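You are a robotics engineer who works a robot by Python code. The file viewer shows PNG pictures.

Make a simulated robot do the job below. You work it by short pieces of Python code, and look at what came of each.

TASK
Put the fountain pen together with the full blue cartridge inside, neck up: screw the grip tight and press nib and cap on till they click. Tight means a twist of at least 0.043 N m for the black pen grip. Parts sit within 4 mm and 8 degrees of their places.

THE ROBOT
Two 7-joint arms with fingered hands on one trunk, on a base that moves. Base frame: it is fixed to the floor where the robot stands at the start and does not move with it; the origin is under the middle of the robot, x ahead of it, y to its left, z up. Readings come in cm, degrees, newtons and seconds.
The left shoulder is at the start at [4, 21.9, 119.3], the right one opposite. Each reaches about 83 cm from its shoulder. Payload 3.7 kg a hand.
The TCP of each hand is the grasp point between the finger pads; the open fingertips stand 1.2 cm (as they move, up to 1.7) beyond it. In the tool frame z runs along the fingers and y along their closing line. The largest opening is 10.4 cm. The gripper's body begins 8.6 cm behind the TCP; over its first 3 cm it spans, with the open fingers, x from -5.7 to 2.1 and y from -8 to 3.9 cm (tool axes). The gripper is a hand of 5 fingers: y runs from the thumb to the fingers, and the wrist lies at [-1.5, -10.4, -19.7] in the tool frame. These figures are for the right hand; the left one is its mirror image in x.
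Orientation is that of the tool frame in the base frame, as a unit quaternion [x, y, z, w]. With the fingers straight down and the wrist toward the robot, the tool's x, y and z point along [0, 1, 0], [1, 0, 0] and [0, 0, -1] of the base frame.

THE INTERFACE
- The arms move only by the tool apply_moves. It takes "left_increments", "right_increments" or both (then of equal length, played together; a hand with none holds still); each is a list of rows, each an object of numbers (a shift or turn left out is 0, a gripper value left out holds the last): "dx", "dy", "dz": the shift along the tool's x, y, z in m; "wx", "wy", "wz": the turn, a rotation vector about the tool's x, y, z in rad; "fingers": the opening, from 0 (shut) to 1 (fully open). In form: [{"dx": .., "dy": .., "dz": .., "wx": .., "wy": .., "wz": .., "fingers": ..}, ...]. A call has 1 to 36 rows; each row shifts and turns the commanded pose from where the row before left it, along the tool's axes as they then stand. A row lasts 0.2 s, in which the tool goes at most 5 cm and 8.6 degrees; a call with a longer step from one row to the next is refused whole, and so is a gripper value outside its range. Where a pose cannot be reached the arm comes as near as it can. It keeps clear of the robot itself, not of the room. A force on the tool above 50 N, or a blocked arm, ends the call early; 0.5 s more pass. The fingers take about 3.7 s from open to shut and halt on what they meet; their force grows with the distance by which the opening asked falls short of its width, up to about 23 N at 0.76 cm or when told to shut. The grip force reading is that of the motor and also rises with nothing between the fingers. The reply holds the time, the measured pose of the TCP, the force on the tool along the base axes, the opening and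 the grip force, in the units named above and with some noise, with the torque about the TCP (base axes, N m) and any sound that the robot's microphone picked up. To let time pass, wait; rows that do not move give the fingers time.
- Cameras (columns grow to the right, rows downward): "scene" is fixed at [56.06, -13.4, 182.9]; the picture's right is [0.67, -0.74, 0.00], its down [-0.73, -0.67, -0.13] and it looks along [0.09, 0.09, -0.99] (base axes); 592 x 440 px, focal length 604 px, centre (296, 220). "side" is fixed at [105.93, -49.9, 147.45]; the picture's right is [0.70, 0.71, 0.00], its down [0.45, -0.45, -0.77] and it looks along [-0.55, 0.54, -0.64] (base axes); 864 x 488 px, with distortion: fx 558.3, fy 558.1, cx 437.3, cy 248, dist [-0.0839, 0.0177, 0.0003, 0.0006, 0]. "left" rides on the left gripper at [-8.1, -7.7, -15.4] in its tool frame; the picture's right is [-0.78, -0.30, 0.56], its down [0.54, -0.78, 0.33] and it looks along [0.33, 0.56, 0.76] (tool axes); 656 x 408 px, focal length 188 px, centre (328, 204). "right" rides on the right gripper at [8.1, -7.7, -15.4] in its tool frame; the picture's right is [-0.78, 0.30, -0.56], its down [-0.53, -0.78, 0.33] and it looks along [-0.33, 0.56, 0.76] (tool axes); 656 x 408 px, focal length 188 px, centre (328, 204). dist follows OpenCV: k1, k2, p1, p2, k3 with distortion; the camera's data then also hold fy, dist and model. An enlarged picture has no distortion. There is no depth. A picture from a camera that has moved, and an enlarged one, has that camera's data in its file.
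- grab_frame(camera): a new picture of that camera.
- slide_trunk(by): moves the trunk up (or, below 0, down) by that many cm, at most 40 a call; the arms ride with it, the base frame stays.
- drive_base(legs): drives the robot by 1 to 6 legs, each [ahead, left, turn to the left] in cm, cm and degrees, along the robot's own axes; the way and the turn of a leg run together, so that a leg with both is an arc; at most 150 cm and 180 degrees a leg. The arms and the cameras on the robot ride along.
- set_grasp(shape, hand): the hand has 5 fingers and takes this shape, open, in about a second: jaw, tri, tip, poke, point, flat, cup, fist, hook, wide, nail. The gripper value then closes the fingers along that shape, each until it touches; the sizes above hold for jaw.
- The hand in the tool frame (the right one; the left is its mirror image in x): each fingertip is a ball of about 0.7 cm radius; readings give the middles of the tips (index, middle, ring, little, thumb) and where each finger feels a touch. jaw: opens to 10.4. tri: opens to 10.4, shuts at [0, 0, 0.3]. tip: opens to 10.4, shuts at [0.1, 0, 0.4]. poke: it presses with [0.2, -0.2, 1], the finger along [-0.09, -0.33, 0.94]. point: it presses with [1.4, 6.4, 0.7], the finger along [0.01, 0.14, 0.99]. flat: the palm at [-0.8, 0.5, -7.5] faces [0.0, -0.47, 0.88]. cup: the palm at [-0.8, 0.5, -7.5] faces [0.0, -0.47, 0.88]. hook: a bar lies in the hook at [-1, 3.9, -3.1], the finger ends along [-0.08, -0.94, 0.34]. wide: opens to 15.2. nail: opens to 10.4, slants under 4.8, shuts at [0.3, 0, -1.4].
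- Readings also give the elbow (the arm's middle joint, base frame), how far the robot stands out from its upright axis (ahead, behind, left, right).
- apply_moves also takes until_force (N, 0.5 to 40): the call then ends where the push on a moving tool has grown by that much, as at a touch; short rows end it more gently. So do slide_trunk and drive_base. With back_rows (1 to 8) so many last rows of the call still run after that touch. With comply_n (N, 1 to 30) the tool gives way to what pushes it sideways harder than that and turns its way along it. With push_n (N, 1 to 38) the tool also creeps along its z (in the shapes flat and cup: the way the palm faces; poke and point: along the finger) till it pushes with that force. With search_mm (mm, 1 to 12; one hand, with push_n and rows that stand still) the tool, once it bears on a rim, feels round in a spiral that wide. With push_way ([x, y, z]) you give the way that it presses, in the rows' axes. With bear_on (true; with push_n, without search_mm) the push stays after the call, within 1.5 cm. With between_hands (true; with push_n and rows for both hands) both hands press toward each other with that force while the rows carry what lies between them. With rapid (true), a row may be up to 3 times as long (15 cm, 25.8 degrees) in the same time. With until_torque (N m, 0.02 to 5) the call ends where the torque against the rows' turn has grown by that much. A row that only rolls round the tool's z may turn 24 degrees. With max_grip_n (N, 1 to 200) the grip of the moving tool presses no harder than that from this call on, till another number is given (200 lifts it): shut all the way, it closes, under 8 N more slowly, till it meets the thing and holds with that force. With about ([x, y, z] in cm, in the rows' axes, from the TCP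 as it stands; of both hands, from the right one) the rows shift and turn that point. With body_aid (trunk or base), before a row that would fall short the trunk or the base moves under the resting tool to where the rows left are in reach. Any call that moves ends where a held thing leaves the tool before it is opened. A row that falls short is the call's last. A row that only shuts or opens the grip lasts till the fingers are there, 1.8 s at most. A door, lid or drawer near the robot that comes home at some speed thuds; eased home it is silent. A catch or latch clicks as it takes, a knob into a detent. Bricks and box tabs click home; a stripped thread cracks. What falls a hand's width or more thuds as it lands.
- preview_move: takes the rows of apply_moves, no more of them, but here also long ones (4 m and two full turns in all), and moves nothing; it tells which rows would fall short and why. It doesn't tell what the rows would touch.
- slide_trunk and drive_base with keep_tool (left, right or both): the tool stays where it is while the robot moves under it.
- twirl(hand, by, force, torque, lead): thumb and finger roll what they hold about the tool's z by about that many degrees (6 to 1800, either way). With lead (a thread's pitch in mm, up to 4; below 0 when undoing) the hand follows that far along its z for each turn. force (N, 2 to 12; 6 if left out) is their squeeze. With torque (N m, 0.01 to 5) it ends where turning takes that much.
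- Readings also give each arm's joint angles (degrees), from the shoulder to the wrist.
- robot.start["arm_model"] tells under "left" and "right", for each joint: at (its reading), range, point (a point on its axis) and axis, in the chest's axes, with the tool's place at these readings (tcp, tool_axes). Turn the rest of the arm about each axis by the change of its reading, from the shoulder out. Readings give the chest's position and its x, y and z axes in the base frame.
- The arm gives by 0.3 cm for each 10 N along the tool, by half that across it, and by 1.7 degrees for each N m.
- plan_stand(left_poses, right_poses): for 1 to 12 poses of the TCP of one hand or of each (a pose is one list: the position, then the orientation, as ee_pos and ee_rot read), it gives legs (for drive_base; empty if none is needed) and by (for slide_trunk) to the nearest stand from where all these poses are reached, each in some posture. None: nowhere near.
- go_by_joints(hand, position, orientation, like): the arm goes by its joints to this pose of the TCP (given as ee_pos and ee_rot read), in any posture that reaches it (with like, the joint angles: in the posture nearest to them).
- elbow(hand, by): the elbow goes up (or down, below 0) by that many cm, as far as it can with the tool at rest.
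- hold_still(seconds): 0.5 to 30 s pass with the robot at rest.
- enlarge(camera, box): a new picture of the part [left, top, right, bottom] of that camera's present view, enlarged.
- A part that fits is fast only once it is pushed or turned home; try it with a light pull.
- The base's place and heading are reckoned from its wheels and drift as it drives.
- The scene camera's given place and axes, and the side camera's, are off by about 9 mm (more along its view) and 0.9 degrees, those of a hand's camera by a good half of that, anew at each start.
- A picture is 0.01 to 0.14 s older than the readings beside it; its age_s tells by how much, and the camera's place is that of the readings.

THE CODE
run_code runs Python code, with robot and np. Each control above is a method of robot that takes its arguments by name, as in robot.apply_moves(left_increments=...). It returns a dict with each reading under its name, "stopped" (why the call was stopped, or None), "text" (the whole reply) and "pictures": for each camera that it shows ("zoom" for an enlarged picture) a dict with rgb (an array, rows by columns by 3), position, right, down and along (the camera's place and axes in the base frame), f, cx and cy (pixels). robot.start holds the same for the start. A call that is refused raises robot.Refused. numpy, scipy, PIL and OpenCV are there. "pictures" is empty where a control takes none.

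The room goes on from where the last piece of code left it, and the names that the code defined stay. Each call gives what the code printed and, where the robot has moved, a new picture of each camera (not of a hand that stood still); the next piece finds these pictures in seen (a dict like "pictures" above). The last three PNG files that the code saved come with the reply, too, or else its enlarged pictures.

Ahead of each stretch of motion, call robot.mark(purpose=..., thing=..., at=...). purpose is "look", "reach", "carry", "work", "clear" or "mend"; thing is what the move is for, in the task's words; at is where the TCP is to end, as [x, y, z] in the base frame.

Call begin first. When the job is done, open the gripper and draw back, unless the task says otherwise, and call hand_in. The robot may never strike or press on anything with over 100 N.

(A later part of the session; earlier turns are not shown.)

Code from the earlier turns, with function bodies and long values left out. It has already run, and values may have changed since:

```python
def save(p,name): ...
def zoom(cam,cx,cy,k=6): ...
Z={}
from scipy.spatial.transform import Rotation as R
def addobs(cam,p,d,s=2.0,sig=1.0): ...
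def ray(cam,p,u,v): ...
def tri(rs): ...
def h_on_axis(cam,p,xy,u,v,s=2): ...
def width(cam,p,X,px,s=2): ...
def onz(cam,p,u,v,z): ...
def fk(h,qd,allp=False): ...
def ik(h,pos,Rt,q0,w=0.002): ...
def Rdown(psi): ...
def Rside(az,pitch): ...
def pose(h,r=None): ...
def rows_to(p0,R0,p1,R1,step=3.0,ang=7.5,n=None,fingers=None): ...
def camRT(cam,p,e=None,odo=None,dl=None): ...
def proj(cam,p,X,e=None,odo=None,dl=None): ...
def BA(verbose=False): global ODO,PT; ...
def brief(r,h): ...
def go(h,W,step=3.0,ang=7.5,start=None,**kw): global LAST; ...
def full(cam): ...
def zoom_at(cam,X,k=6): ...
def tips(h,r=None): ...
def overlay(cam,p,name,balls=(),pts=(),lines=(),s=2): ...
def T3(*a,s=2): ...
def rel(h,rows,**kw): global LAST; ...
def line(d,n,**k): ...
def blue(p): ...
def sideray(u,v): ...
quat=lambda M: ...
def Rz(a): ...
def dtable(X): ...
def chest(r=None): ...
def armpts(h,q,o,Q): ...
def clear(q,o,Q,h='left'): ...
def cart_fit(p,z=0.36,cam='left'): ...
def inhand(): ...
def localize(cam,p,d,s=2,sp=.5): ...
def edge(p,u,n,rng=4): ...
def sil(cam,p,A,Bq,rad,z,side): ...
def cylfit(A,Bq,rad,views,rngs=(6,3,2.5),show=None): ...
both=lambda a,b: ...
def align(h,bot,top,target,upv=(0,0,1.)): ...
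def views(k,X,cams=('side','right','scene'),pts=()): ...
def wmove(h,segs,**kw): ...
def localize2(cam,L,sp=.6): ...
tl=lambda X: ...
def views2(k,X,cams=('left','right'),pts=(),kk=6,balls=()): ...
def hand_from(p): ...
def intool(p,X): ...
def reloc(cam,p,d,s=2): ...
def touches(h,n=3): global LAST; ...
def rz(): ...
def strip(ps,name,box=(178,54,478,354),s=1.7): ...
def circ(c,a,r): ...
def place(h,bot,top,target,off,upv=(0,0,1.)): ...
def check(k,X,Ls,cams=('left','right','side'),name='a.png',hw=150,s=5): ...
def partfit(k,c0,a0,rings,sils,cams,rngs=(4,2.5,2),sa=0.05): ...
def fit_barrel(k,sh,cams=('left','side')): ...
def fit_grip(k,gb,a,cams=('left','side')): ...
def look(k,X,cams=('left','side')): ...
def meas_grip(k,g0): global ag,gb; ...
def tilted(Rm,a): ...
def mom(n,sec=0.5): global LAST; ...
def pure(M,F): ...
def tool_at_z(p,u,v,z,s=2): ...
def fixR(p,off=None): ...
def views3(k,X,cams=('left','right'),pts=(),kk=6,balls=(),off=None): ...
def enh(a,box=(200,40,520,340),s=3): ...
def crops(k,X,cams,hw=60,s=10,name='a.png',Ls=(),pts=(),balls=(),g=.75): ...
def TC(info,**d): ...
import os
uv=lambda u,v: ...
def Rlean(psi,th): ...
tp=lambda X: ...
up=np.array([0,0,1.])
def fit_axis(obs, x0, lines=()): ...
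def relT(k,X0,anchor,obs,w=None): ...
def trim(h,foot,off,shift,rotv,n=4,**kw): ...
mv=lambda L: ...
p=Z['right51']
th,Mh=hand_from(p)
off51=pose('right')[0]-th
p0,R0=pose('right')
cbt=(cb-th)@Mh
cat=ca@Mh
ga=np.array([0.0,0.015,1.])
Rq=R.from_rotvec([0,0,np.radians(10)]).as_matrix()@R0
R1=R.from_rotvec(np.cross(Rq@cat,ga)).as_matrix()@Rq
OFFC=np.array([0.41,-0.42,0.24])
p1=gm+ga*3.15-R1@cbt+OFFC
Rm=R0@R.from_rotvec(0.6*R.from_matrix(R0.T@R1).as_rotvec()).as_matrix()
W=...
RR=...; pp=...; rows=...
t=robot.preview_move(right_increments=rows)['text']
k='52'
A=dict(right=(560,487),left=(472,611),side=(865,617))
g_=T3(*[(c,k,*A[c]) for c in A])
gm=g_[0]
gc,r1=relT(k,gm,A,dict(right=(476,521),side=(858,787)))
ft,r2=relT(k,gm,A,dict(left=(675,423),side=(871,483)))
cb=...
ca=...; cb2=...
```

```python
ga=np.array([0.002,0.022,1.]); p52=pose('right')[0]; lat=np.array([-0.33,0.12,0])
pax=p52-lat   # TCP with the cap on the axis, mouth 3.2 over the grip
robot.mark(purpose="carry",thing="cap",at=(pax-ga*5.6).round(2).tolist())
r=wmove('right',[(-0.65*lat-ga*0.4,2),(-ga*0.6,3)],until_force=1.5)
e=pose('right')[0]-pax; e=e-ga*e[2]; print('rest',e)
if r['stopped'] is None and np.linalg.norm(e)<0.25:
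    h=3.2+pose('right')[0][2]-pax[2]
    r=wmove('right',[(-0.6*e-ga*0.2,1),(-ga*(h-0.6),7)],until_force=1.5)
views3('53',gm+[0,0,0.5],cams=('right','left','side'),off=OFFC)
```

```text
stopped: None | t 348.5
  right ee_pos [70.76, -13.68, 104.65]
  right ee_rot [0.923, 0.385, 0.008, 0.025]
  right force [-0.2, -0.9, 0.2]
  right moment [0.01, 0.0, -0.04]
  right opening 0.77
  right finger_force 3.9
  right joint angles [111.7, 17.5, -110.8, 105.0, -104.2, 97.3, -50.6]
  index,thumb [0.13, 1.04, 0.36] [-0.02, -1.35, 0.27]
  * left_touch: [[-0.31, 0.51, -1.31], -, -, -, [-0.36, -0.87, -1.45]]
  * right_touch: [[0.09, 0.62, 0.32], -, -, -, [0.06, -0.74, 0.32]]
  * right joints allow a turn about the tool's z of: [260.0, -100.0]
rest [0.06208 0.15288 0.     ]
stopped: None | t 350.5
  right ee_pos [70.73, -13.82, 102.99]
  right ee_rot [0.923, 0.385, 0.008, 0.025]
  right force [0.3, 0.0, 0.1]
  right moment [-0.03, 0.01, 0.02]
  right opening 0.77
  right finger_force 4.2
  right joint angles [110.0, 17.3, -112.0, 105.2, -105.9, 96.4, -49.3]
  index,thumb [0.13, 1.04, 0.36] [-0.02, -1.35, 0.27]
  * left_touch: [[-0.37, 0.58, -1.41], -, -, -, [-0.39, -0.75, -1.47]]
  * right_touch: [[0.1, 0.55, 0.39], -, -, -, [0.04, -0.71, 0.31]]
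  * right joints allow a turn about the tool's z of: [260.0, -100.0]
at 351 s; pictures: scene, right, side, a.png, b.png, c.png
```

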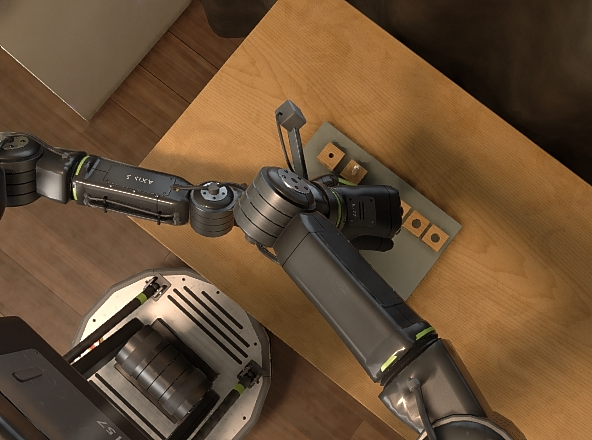

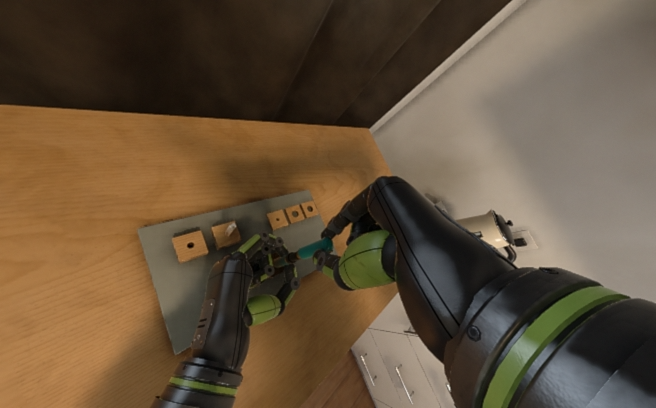

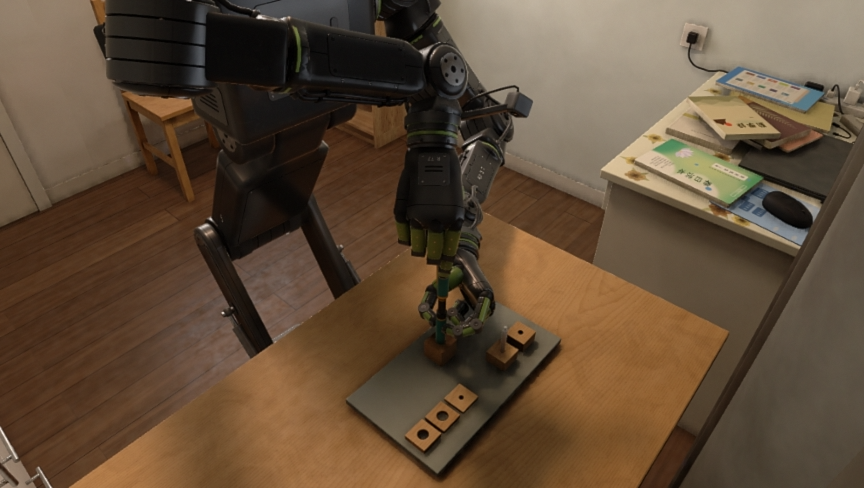

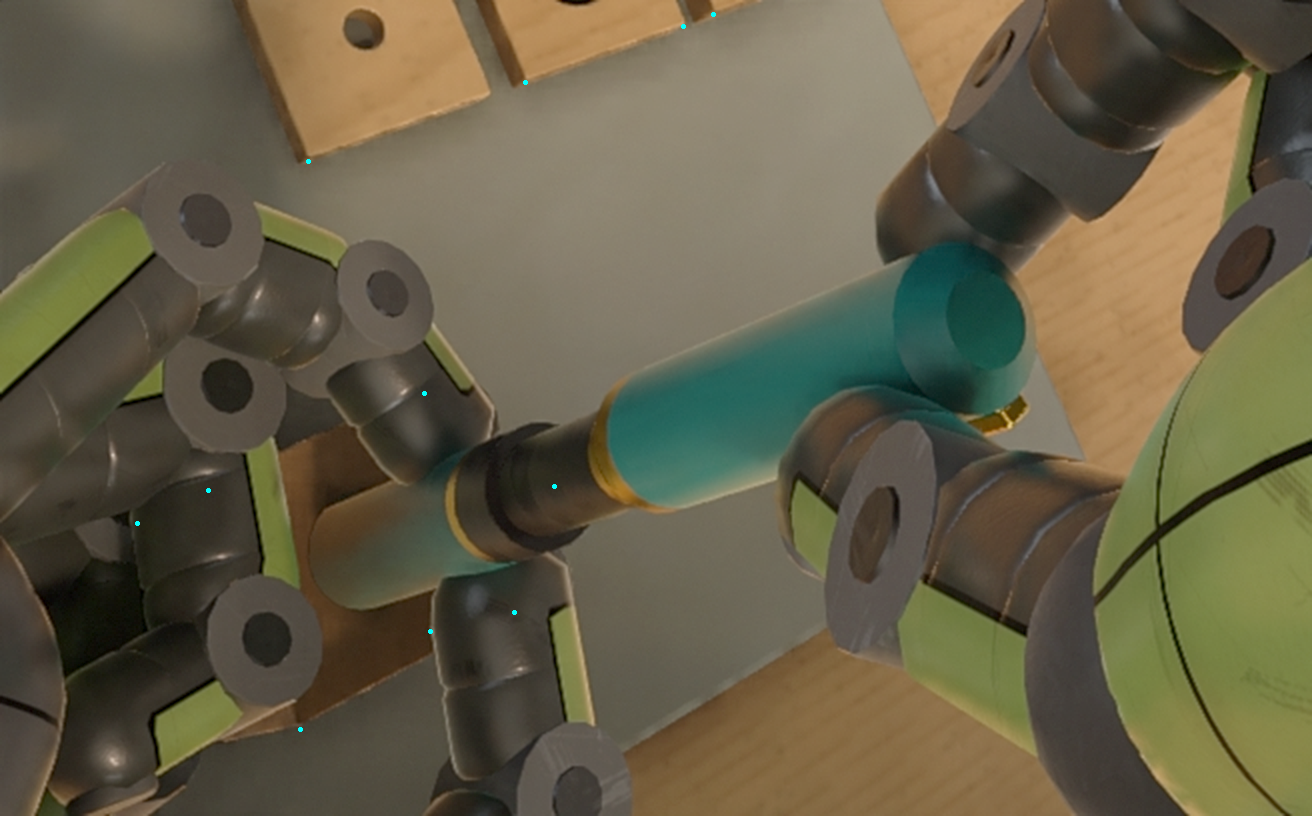

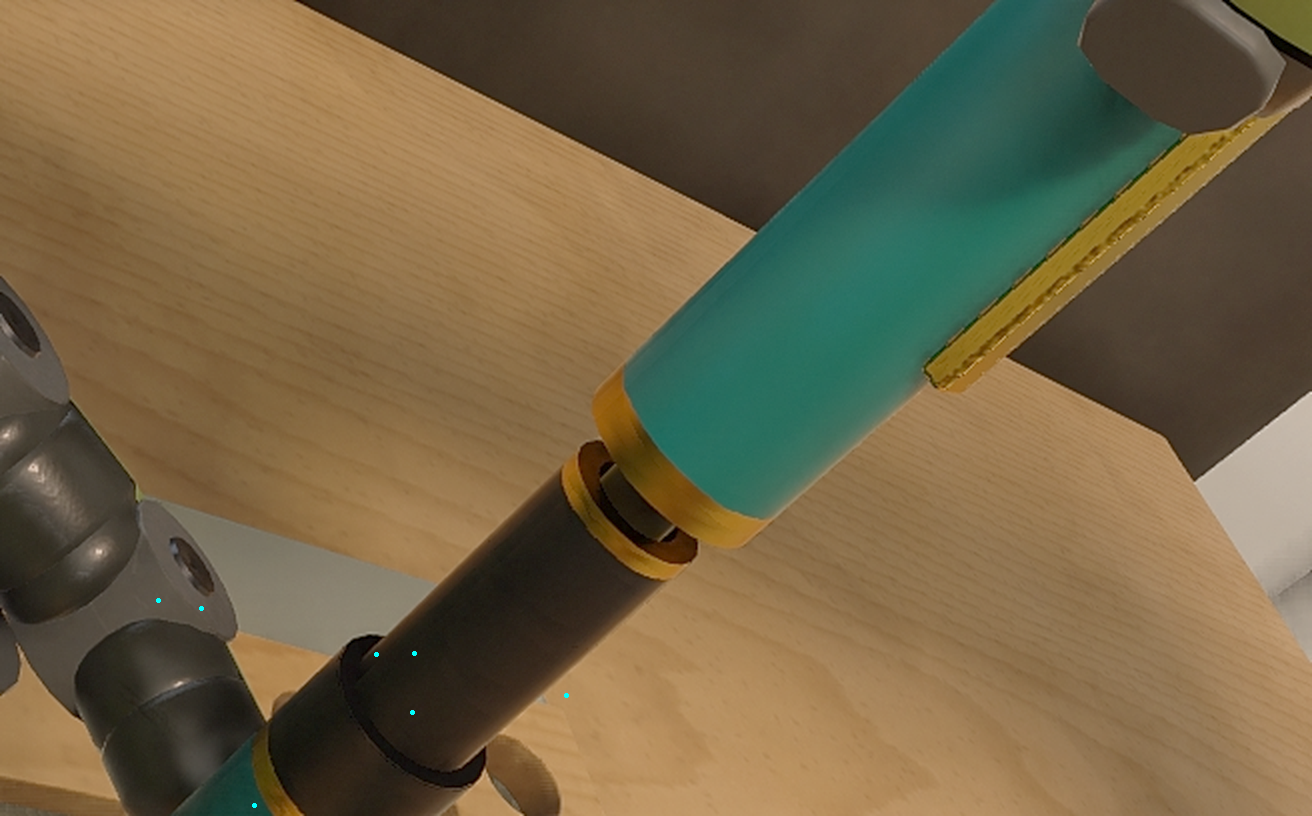

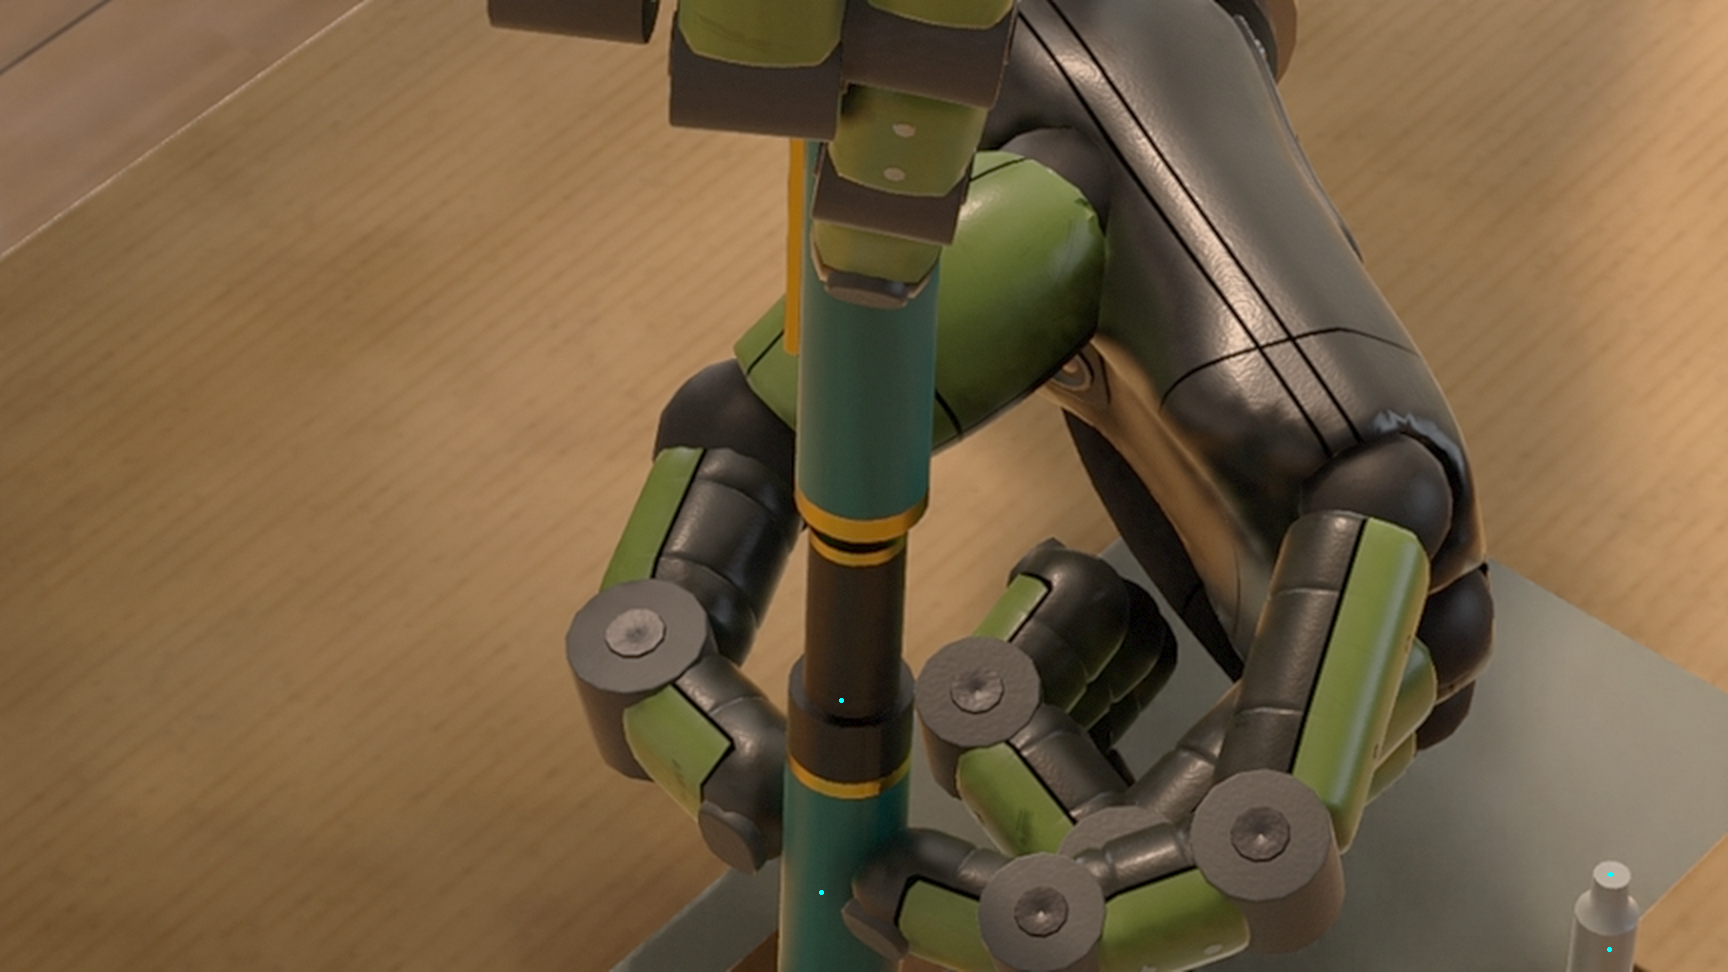

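```python
k='53'; A=dict(left=(638,502),side=(859,521)); gm=T3(*[(c,k,*A[c]) for c in A])[0]
cb,r3=relT(k,gm,A,dict(left=(672,470),side=(862,493))); e=cb-gm; lat=e-ga*e[2]; print(e,lat,r3)
r=wmove('right',[(-0.5*lat-ga*0.15,1),(-ga*0.65,6),(-ga*2.2,11)],until_force=2)
views3('54',gm+[0,0,-1.0],cams=('right','left','side'),off=OFFC)
```

```text
[-0.02767437  0.04706153  0.37025279] [-0.02841488  0.03891596  0.        ] [-0.5 -0.6 -1.2 -0. ]
stopped: stopped in row 18 (right hand): the force on the tool changed by as much as was asked; the commanded pose now lies on the row's line, as far along as the tool got | t 354.9
  right ee_pos [70.64, -14.01, 100.17]
  right ee_rot [0.923, 0.385, 0.008, 0.025]
  right force [0.0, 0.8, 1.3]
  right moment [-0.01, -0.03, 0.04]
  right opening 0.51
  right finger_force 4.2
  right joint angles [107.1, 16.9, -114.0, 105.5, -108.7, 94.9, -47.1]
  index,thumb [0.13, 1.02, 0.53] [0.03, -1.4, 0.43]
  * left_touch: [[-0.4, 0.53, -1.41], -, -, -, [-0.25, -0.8, -1.57]]
  * right_touch: [[0.11, 0.51, 0.38], -, -, -, [0.01, -0.78, 0.33]]
  * right joints allow a turn about the tool's z of: [250.0, -100.0]
  * stopped in row 18 (right hand): the force on the tool changed by as much as was asked; the commanded pose now lies on the row's line, as far along as the tool got
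at 355 s; pictures: scene, right, side, a.png, b.png, c.png
```

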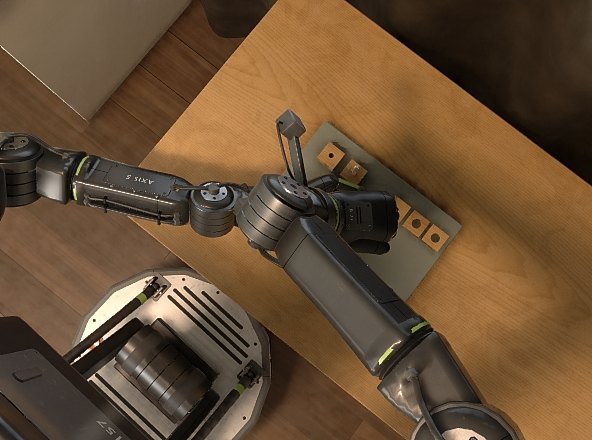

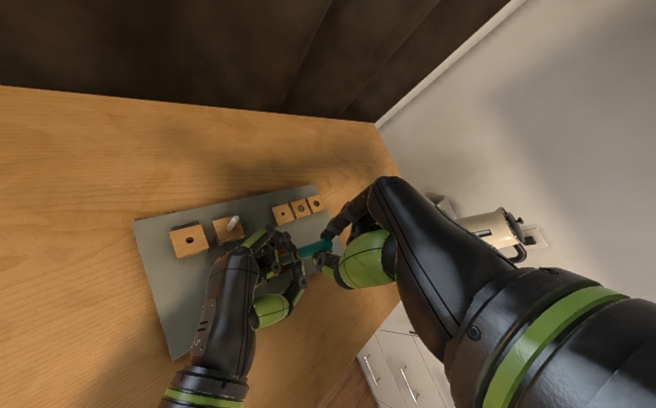

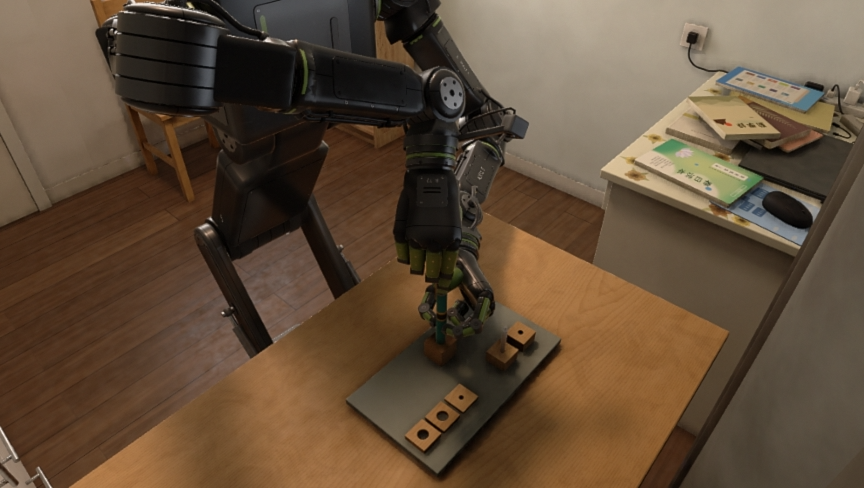

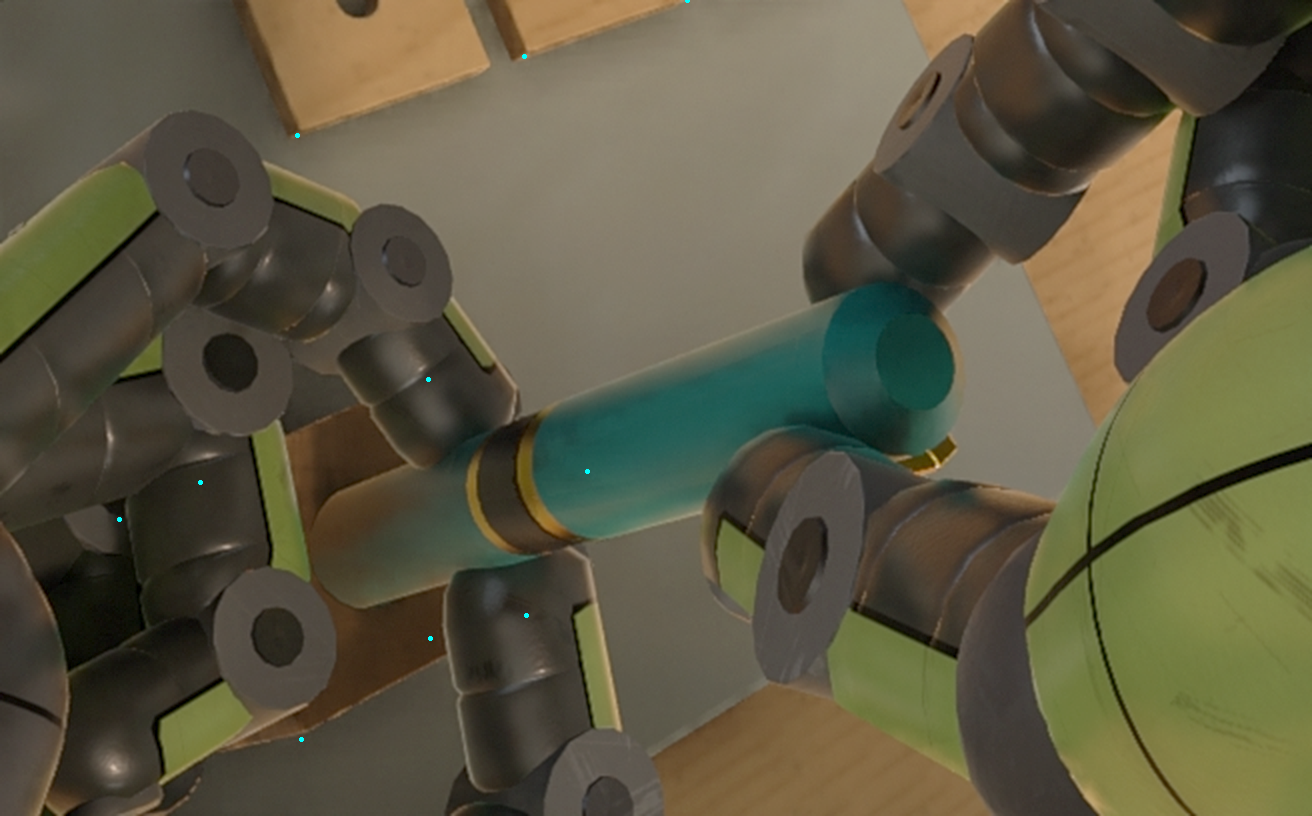

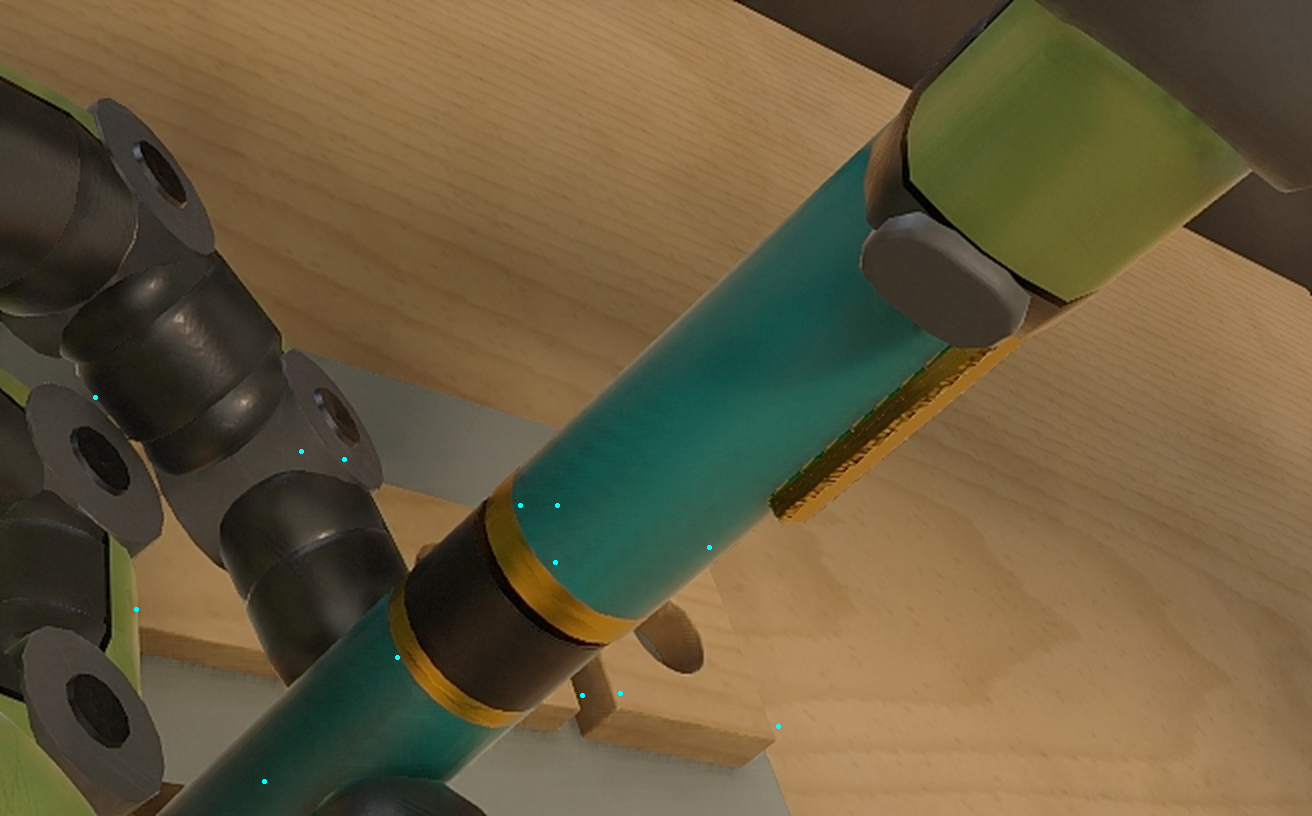

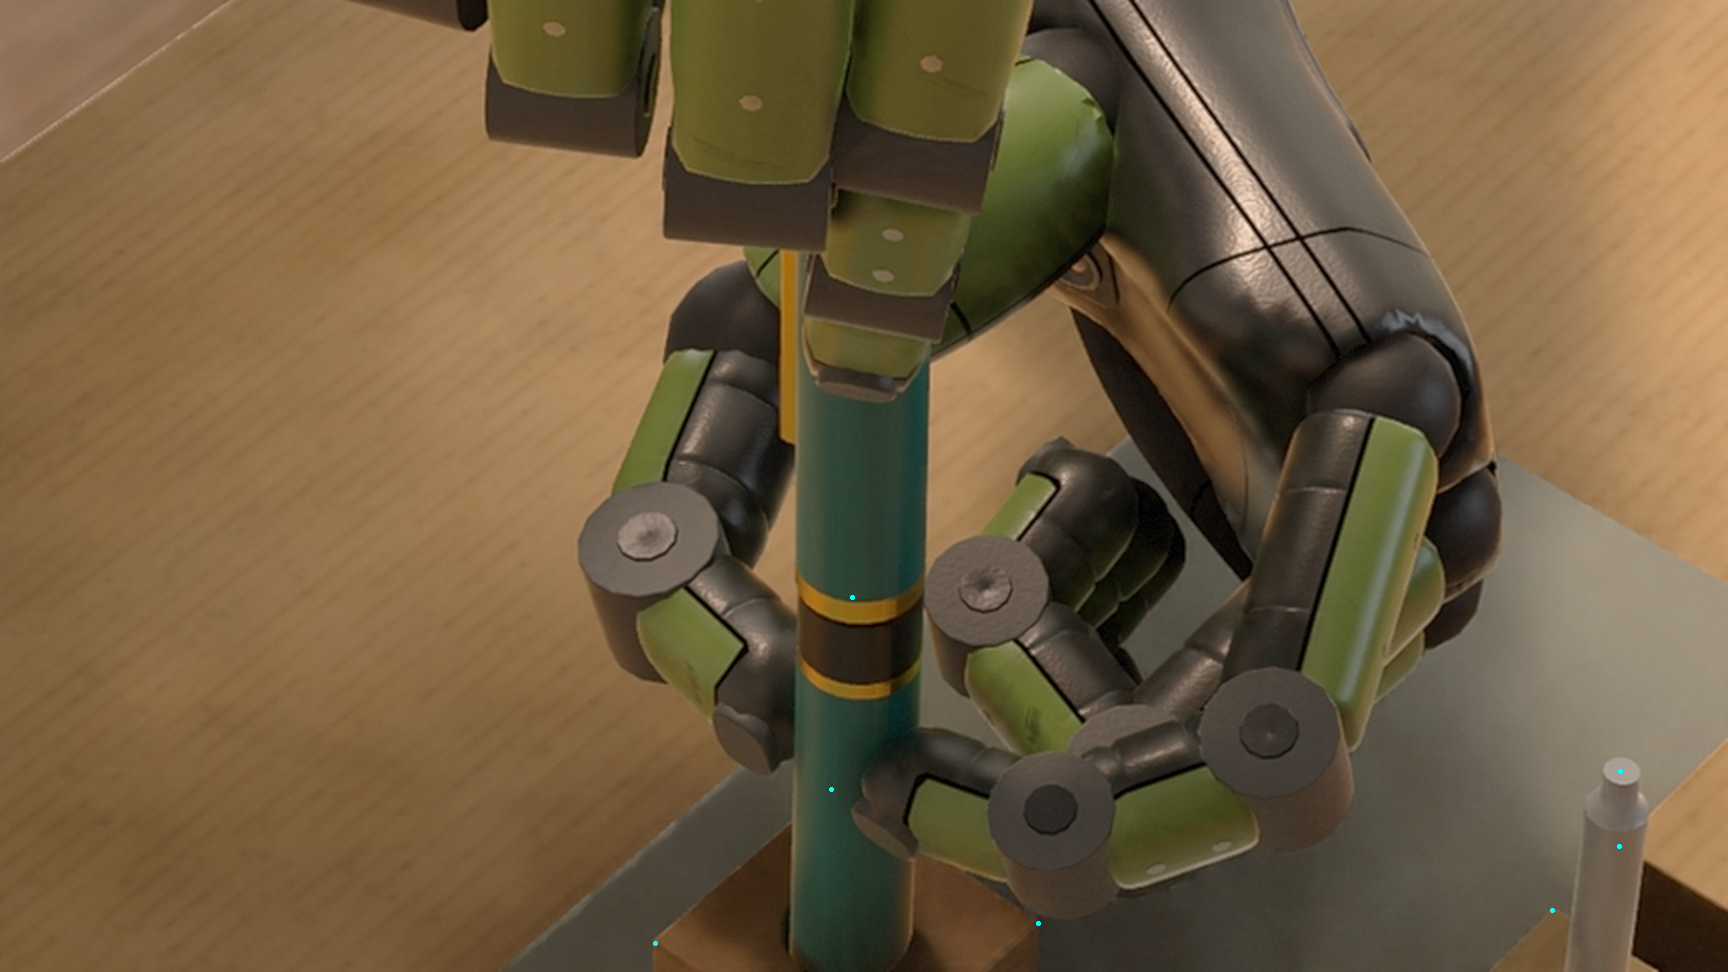

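```python
robot.mark(purpose="work",thing="cap",at=(pose('right')[0]-ga*0.3).round(2).tolist())
ga=np.array([0.0,0.015,1.])
r=wmove('right',[((0,0,0),2),(-ga*0.75,15)],until_force=9.5,max_grip_n=14)
print(r['left_force'])
views3('55',gm+[0,0,-1.0],cams=('right','left','side'),off=OFFC)
```

```text
stopped: None | t 358.4
  right ee_pos [70.8, -13.99, 99.83]
  right ee_rot [0.923, 0.384, 0.01, 0.025]
  right force [-1.1, 0.1, 9.0]
  right moment [0.04, -0.04, 0.01]
  right opening 0.5
  right finger_force 14.2
  right joint angles [106.7, 16.8, -114.2, 105.2, -109.3, 94.6, -47.0]
  index,thumb [0.49, 0.89, 0.62] [0.34, -1.34, 0.29]
  * left_touch: [[-0.39, 0.65, -1.42], -, -, -, [-0.32, -0.65, -1.47]]
  * right_touch: [[0.55, 0.55, 0.4], -, -, -, [0.41, -0.85, 0.38]]
  * right joints allow a turn about the tool's z of: [250.0, -90.0]
  * heard: snap
[2.8, -0.5, 0.2]
at 358 s; pictures: scene, side, a.png, b.png, c.png
```

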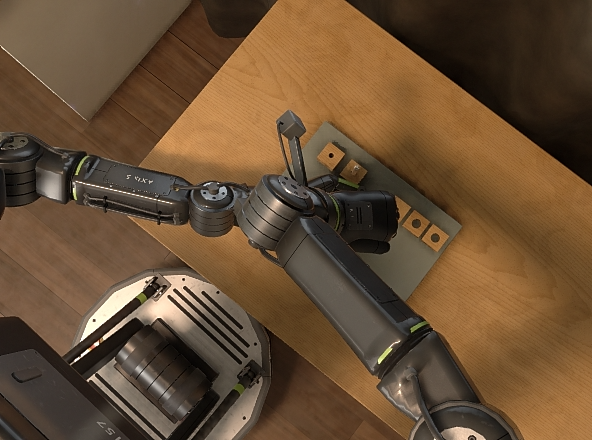

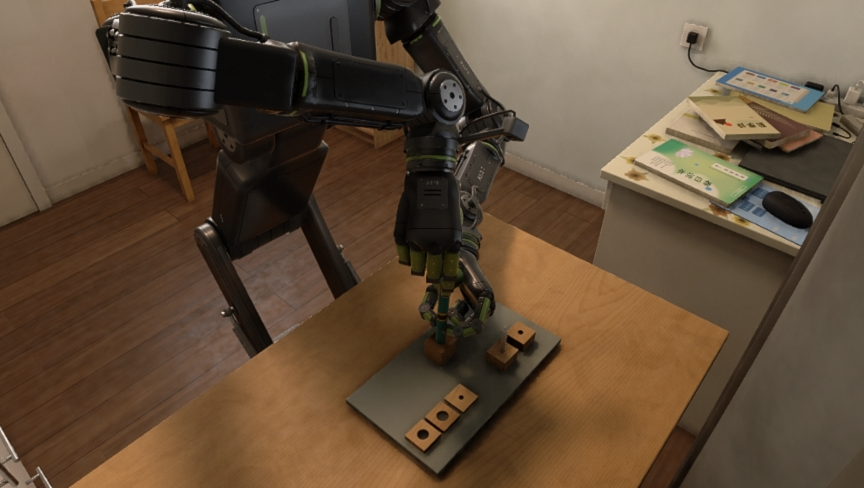

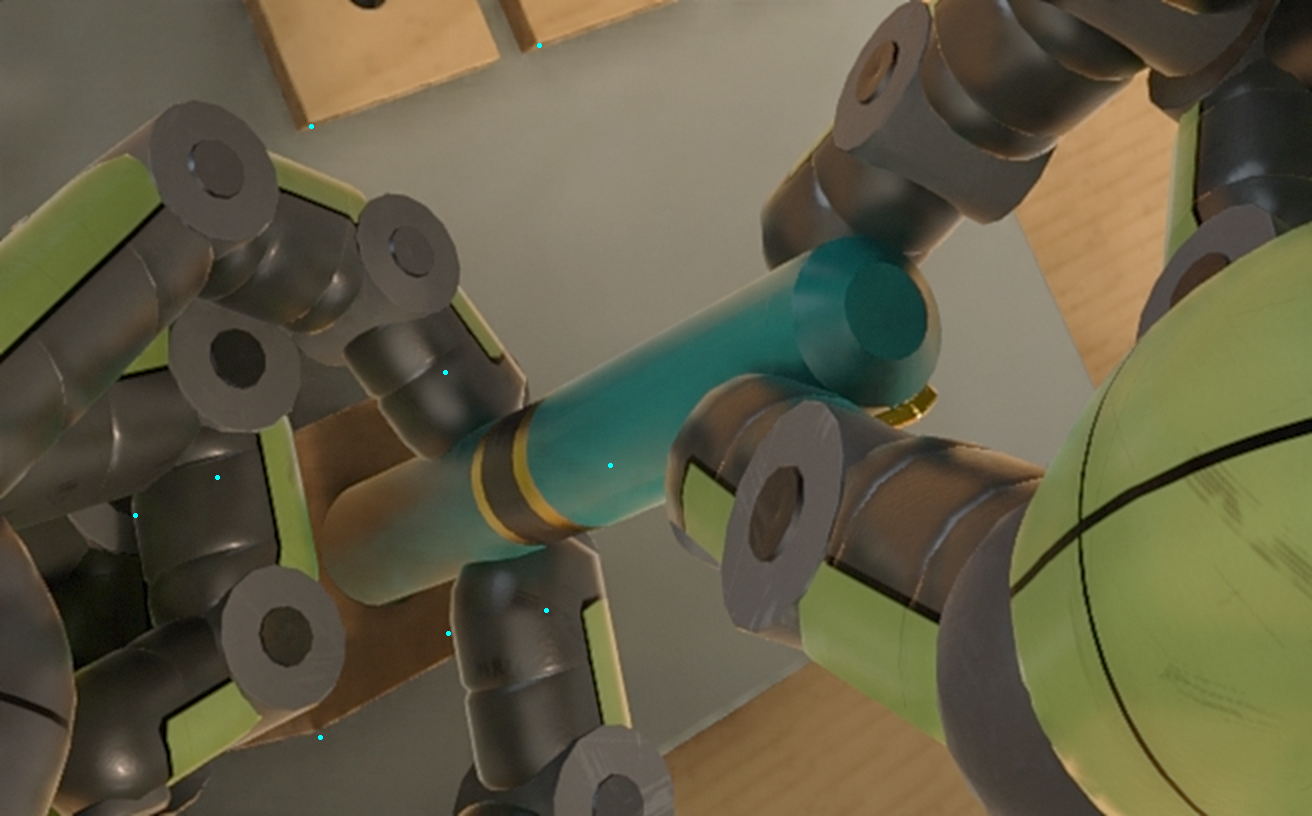

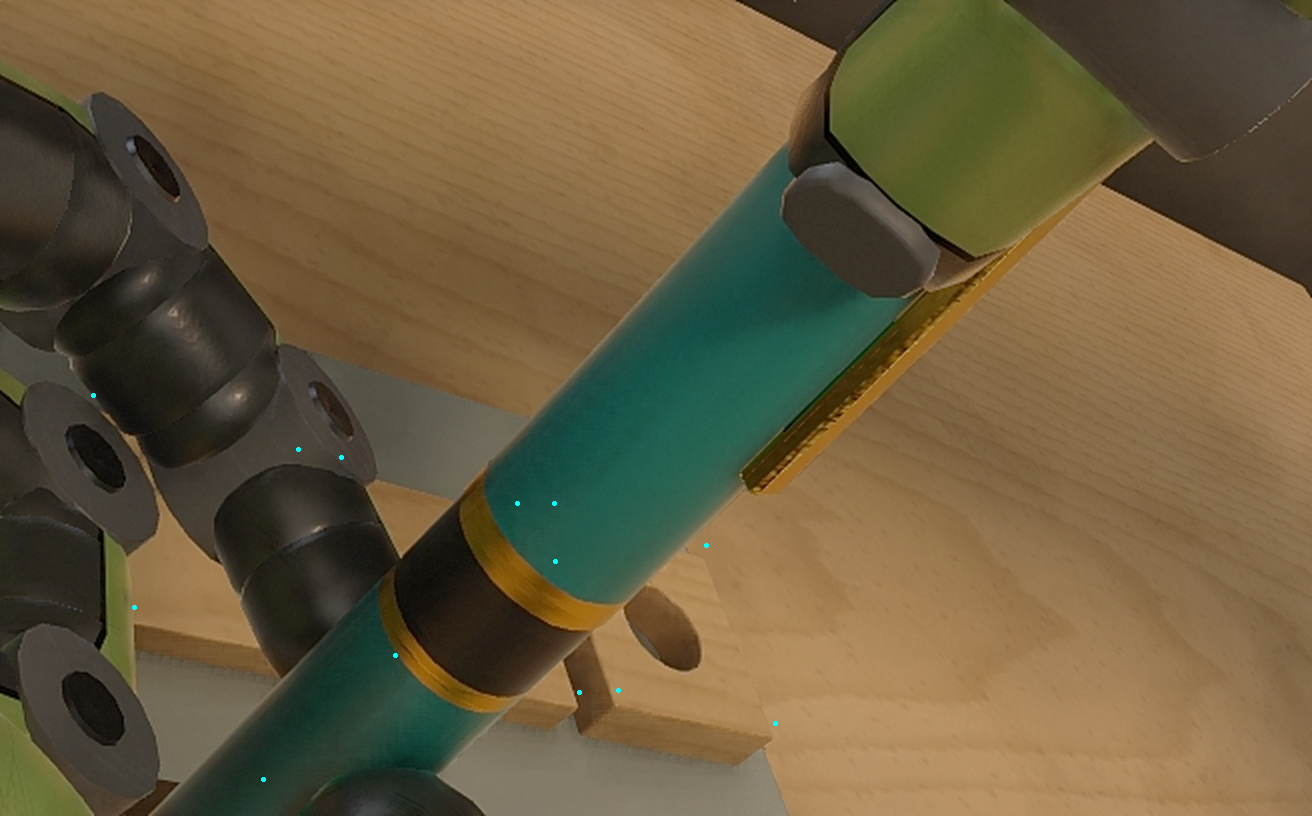

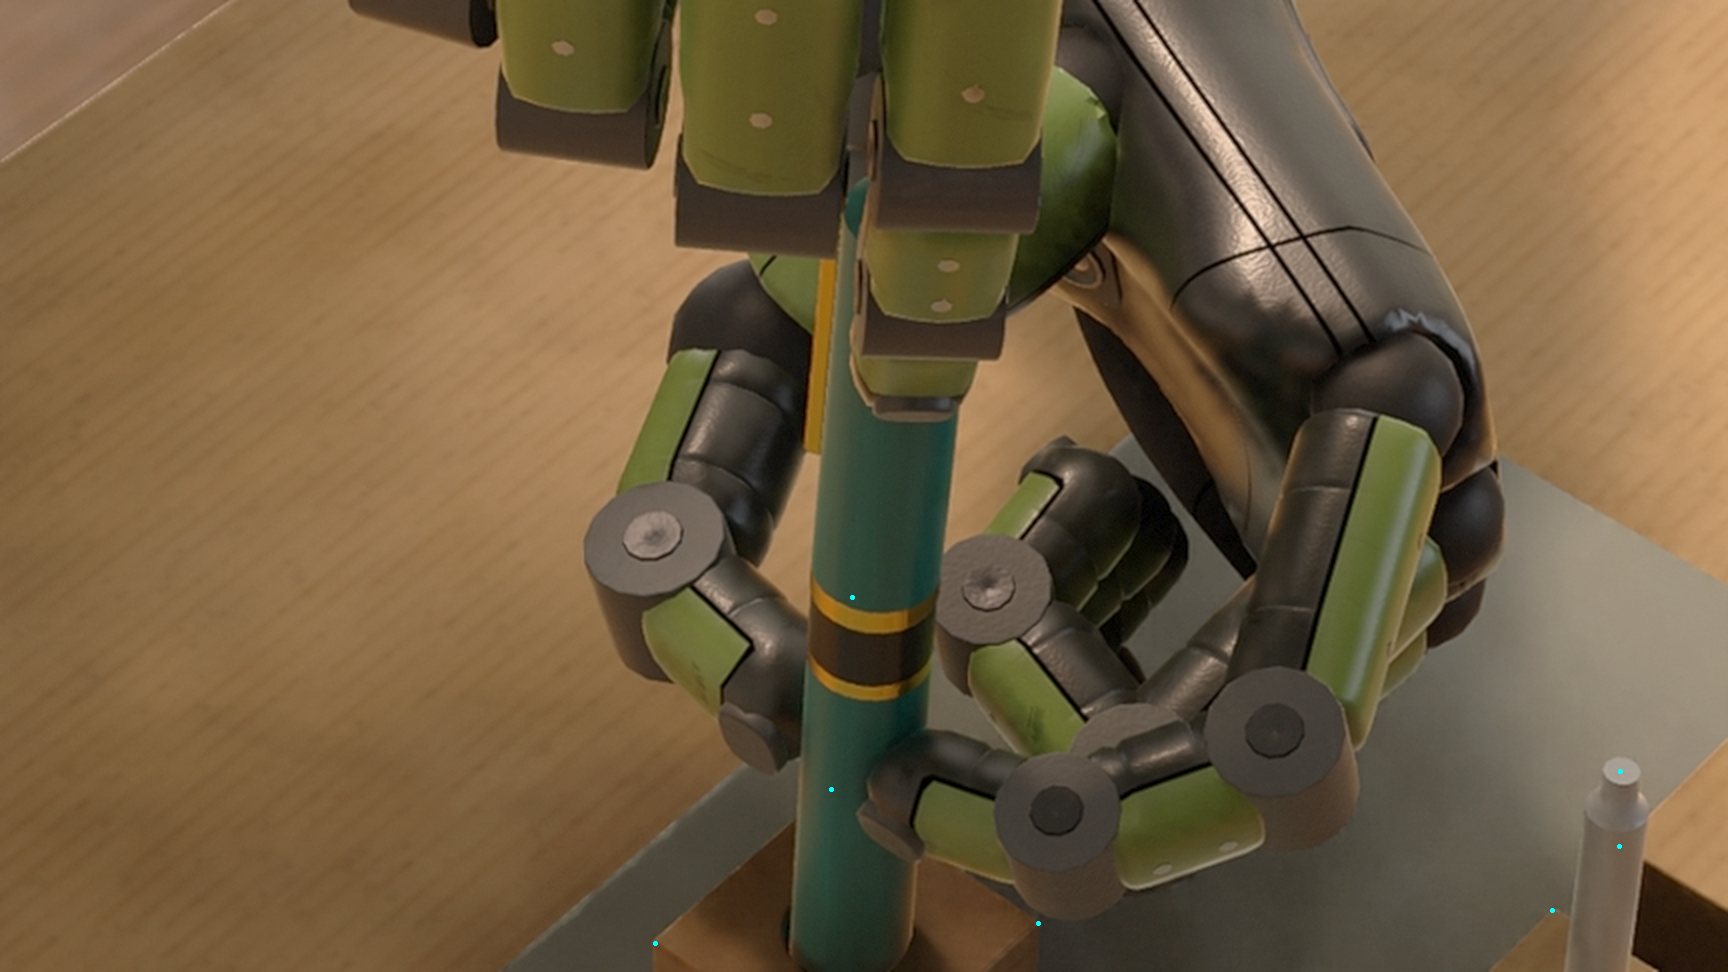

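```python
robot.mark(purpose="work",thing="cap",at=(pose('right')[0]+ga*0.5).round(2).tolist())
r=wmove('right',[(ga*0.36,2),(ga*0.45,6),((0,0,0),3)],max_grip_n=2.5)
views3('56',gm+[0,0,-1.0],cams=('right','left','side'),off=OFFC); os.remove('a.png')
```

```text
stopped: None | t 360.7
  right ee_pos [70.64, -14.14, 100.24]
  right ee_rot [0.923, 0.384, 0.008, 0.026]
  right force [0.0, -0.2, -0.8]
  right moment [0.0, 0.06, 0.03]
  right opening 0.4
  right finger_force 2.5
  right joint angles [107.0, 16.9, -114.0, 105.5, -108.8, 94.9, -47.1]
  index,thumb [0.09, 1.09, 0.45] [0.12, -1.47, 0.38]
  * left_mean force: [-0.23, -0.4, 0.5]
  * left_touch: [[-0.43, 0.52, -1.38], -, -, -, [-0.28, -0.82, -1.52]]
  * right_mean force: [-0.28, 0.05, -0.83]
  * right_touch: [[0.08, 0.53, 0.37], -, -, -, [0.11, -0.82, 0.37]]
  * right joints allow a turn about the tool's z of: [250.0, -100.0]
at 361 s; pictures: scene, side, b.png, c.png
```

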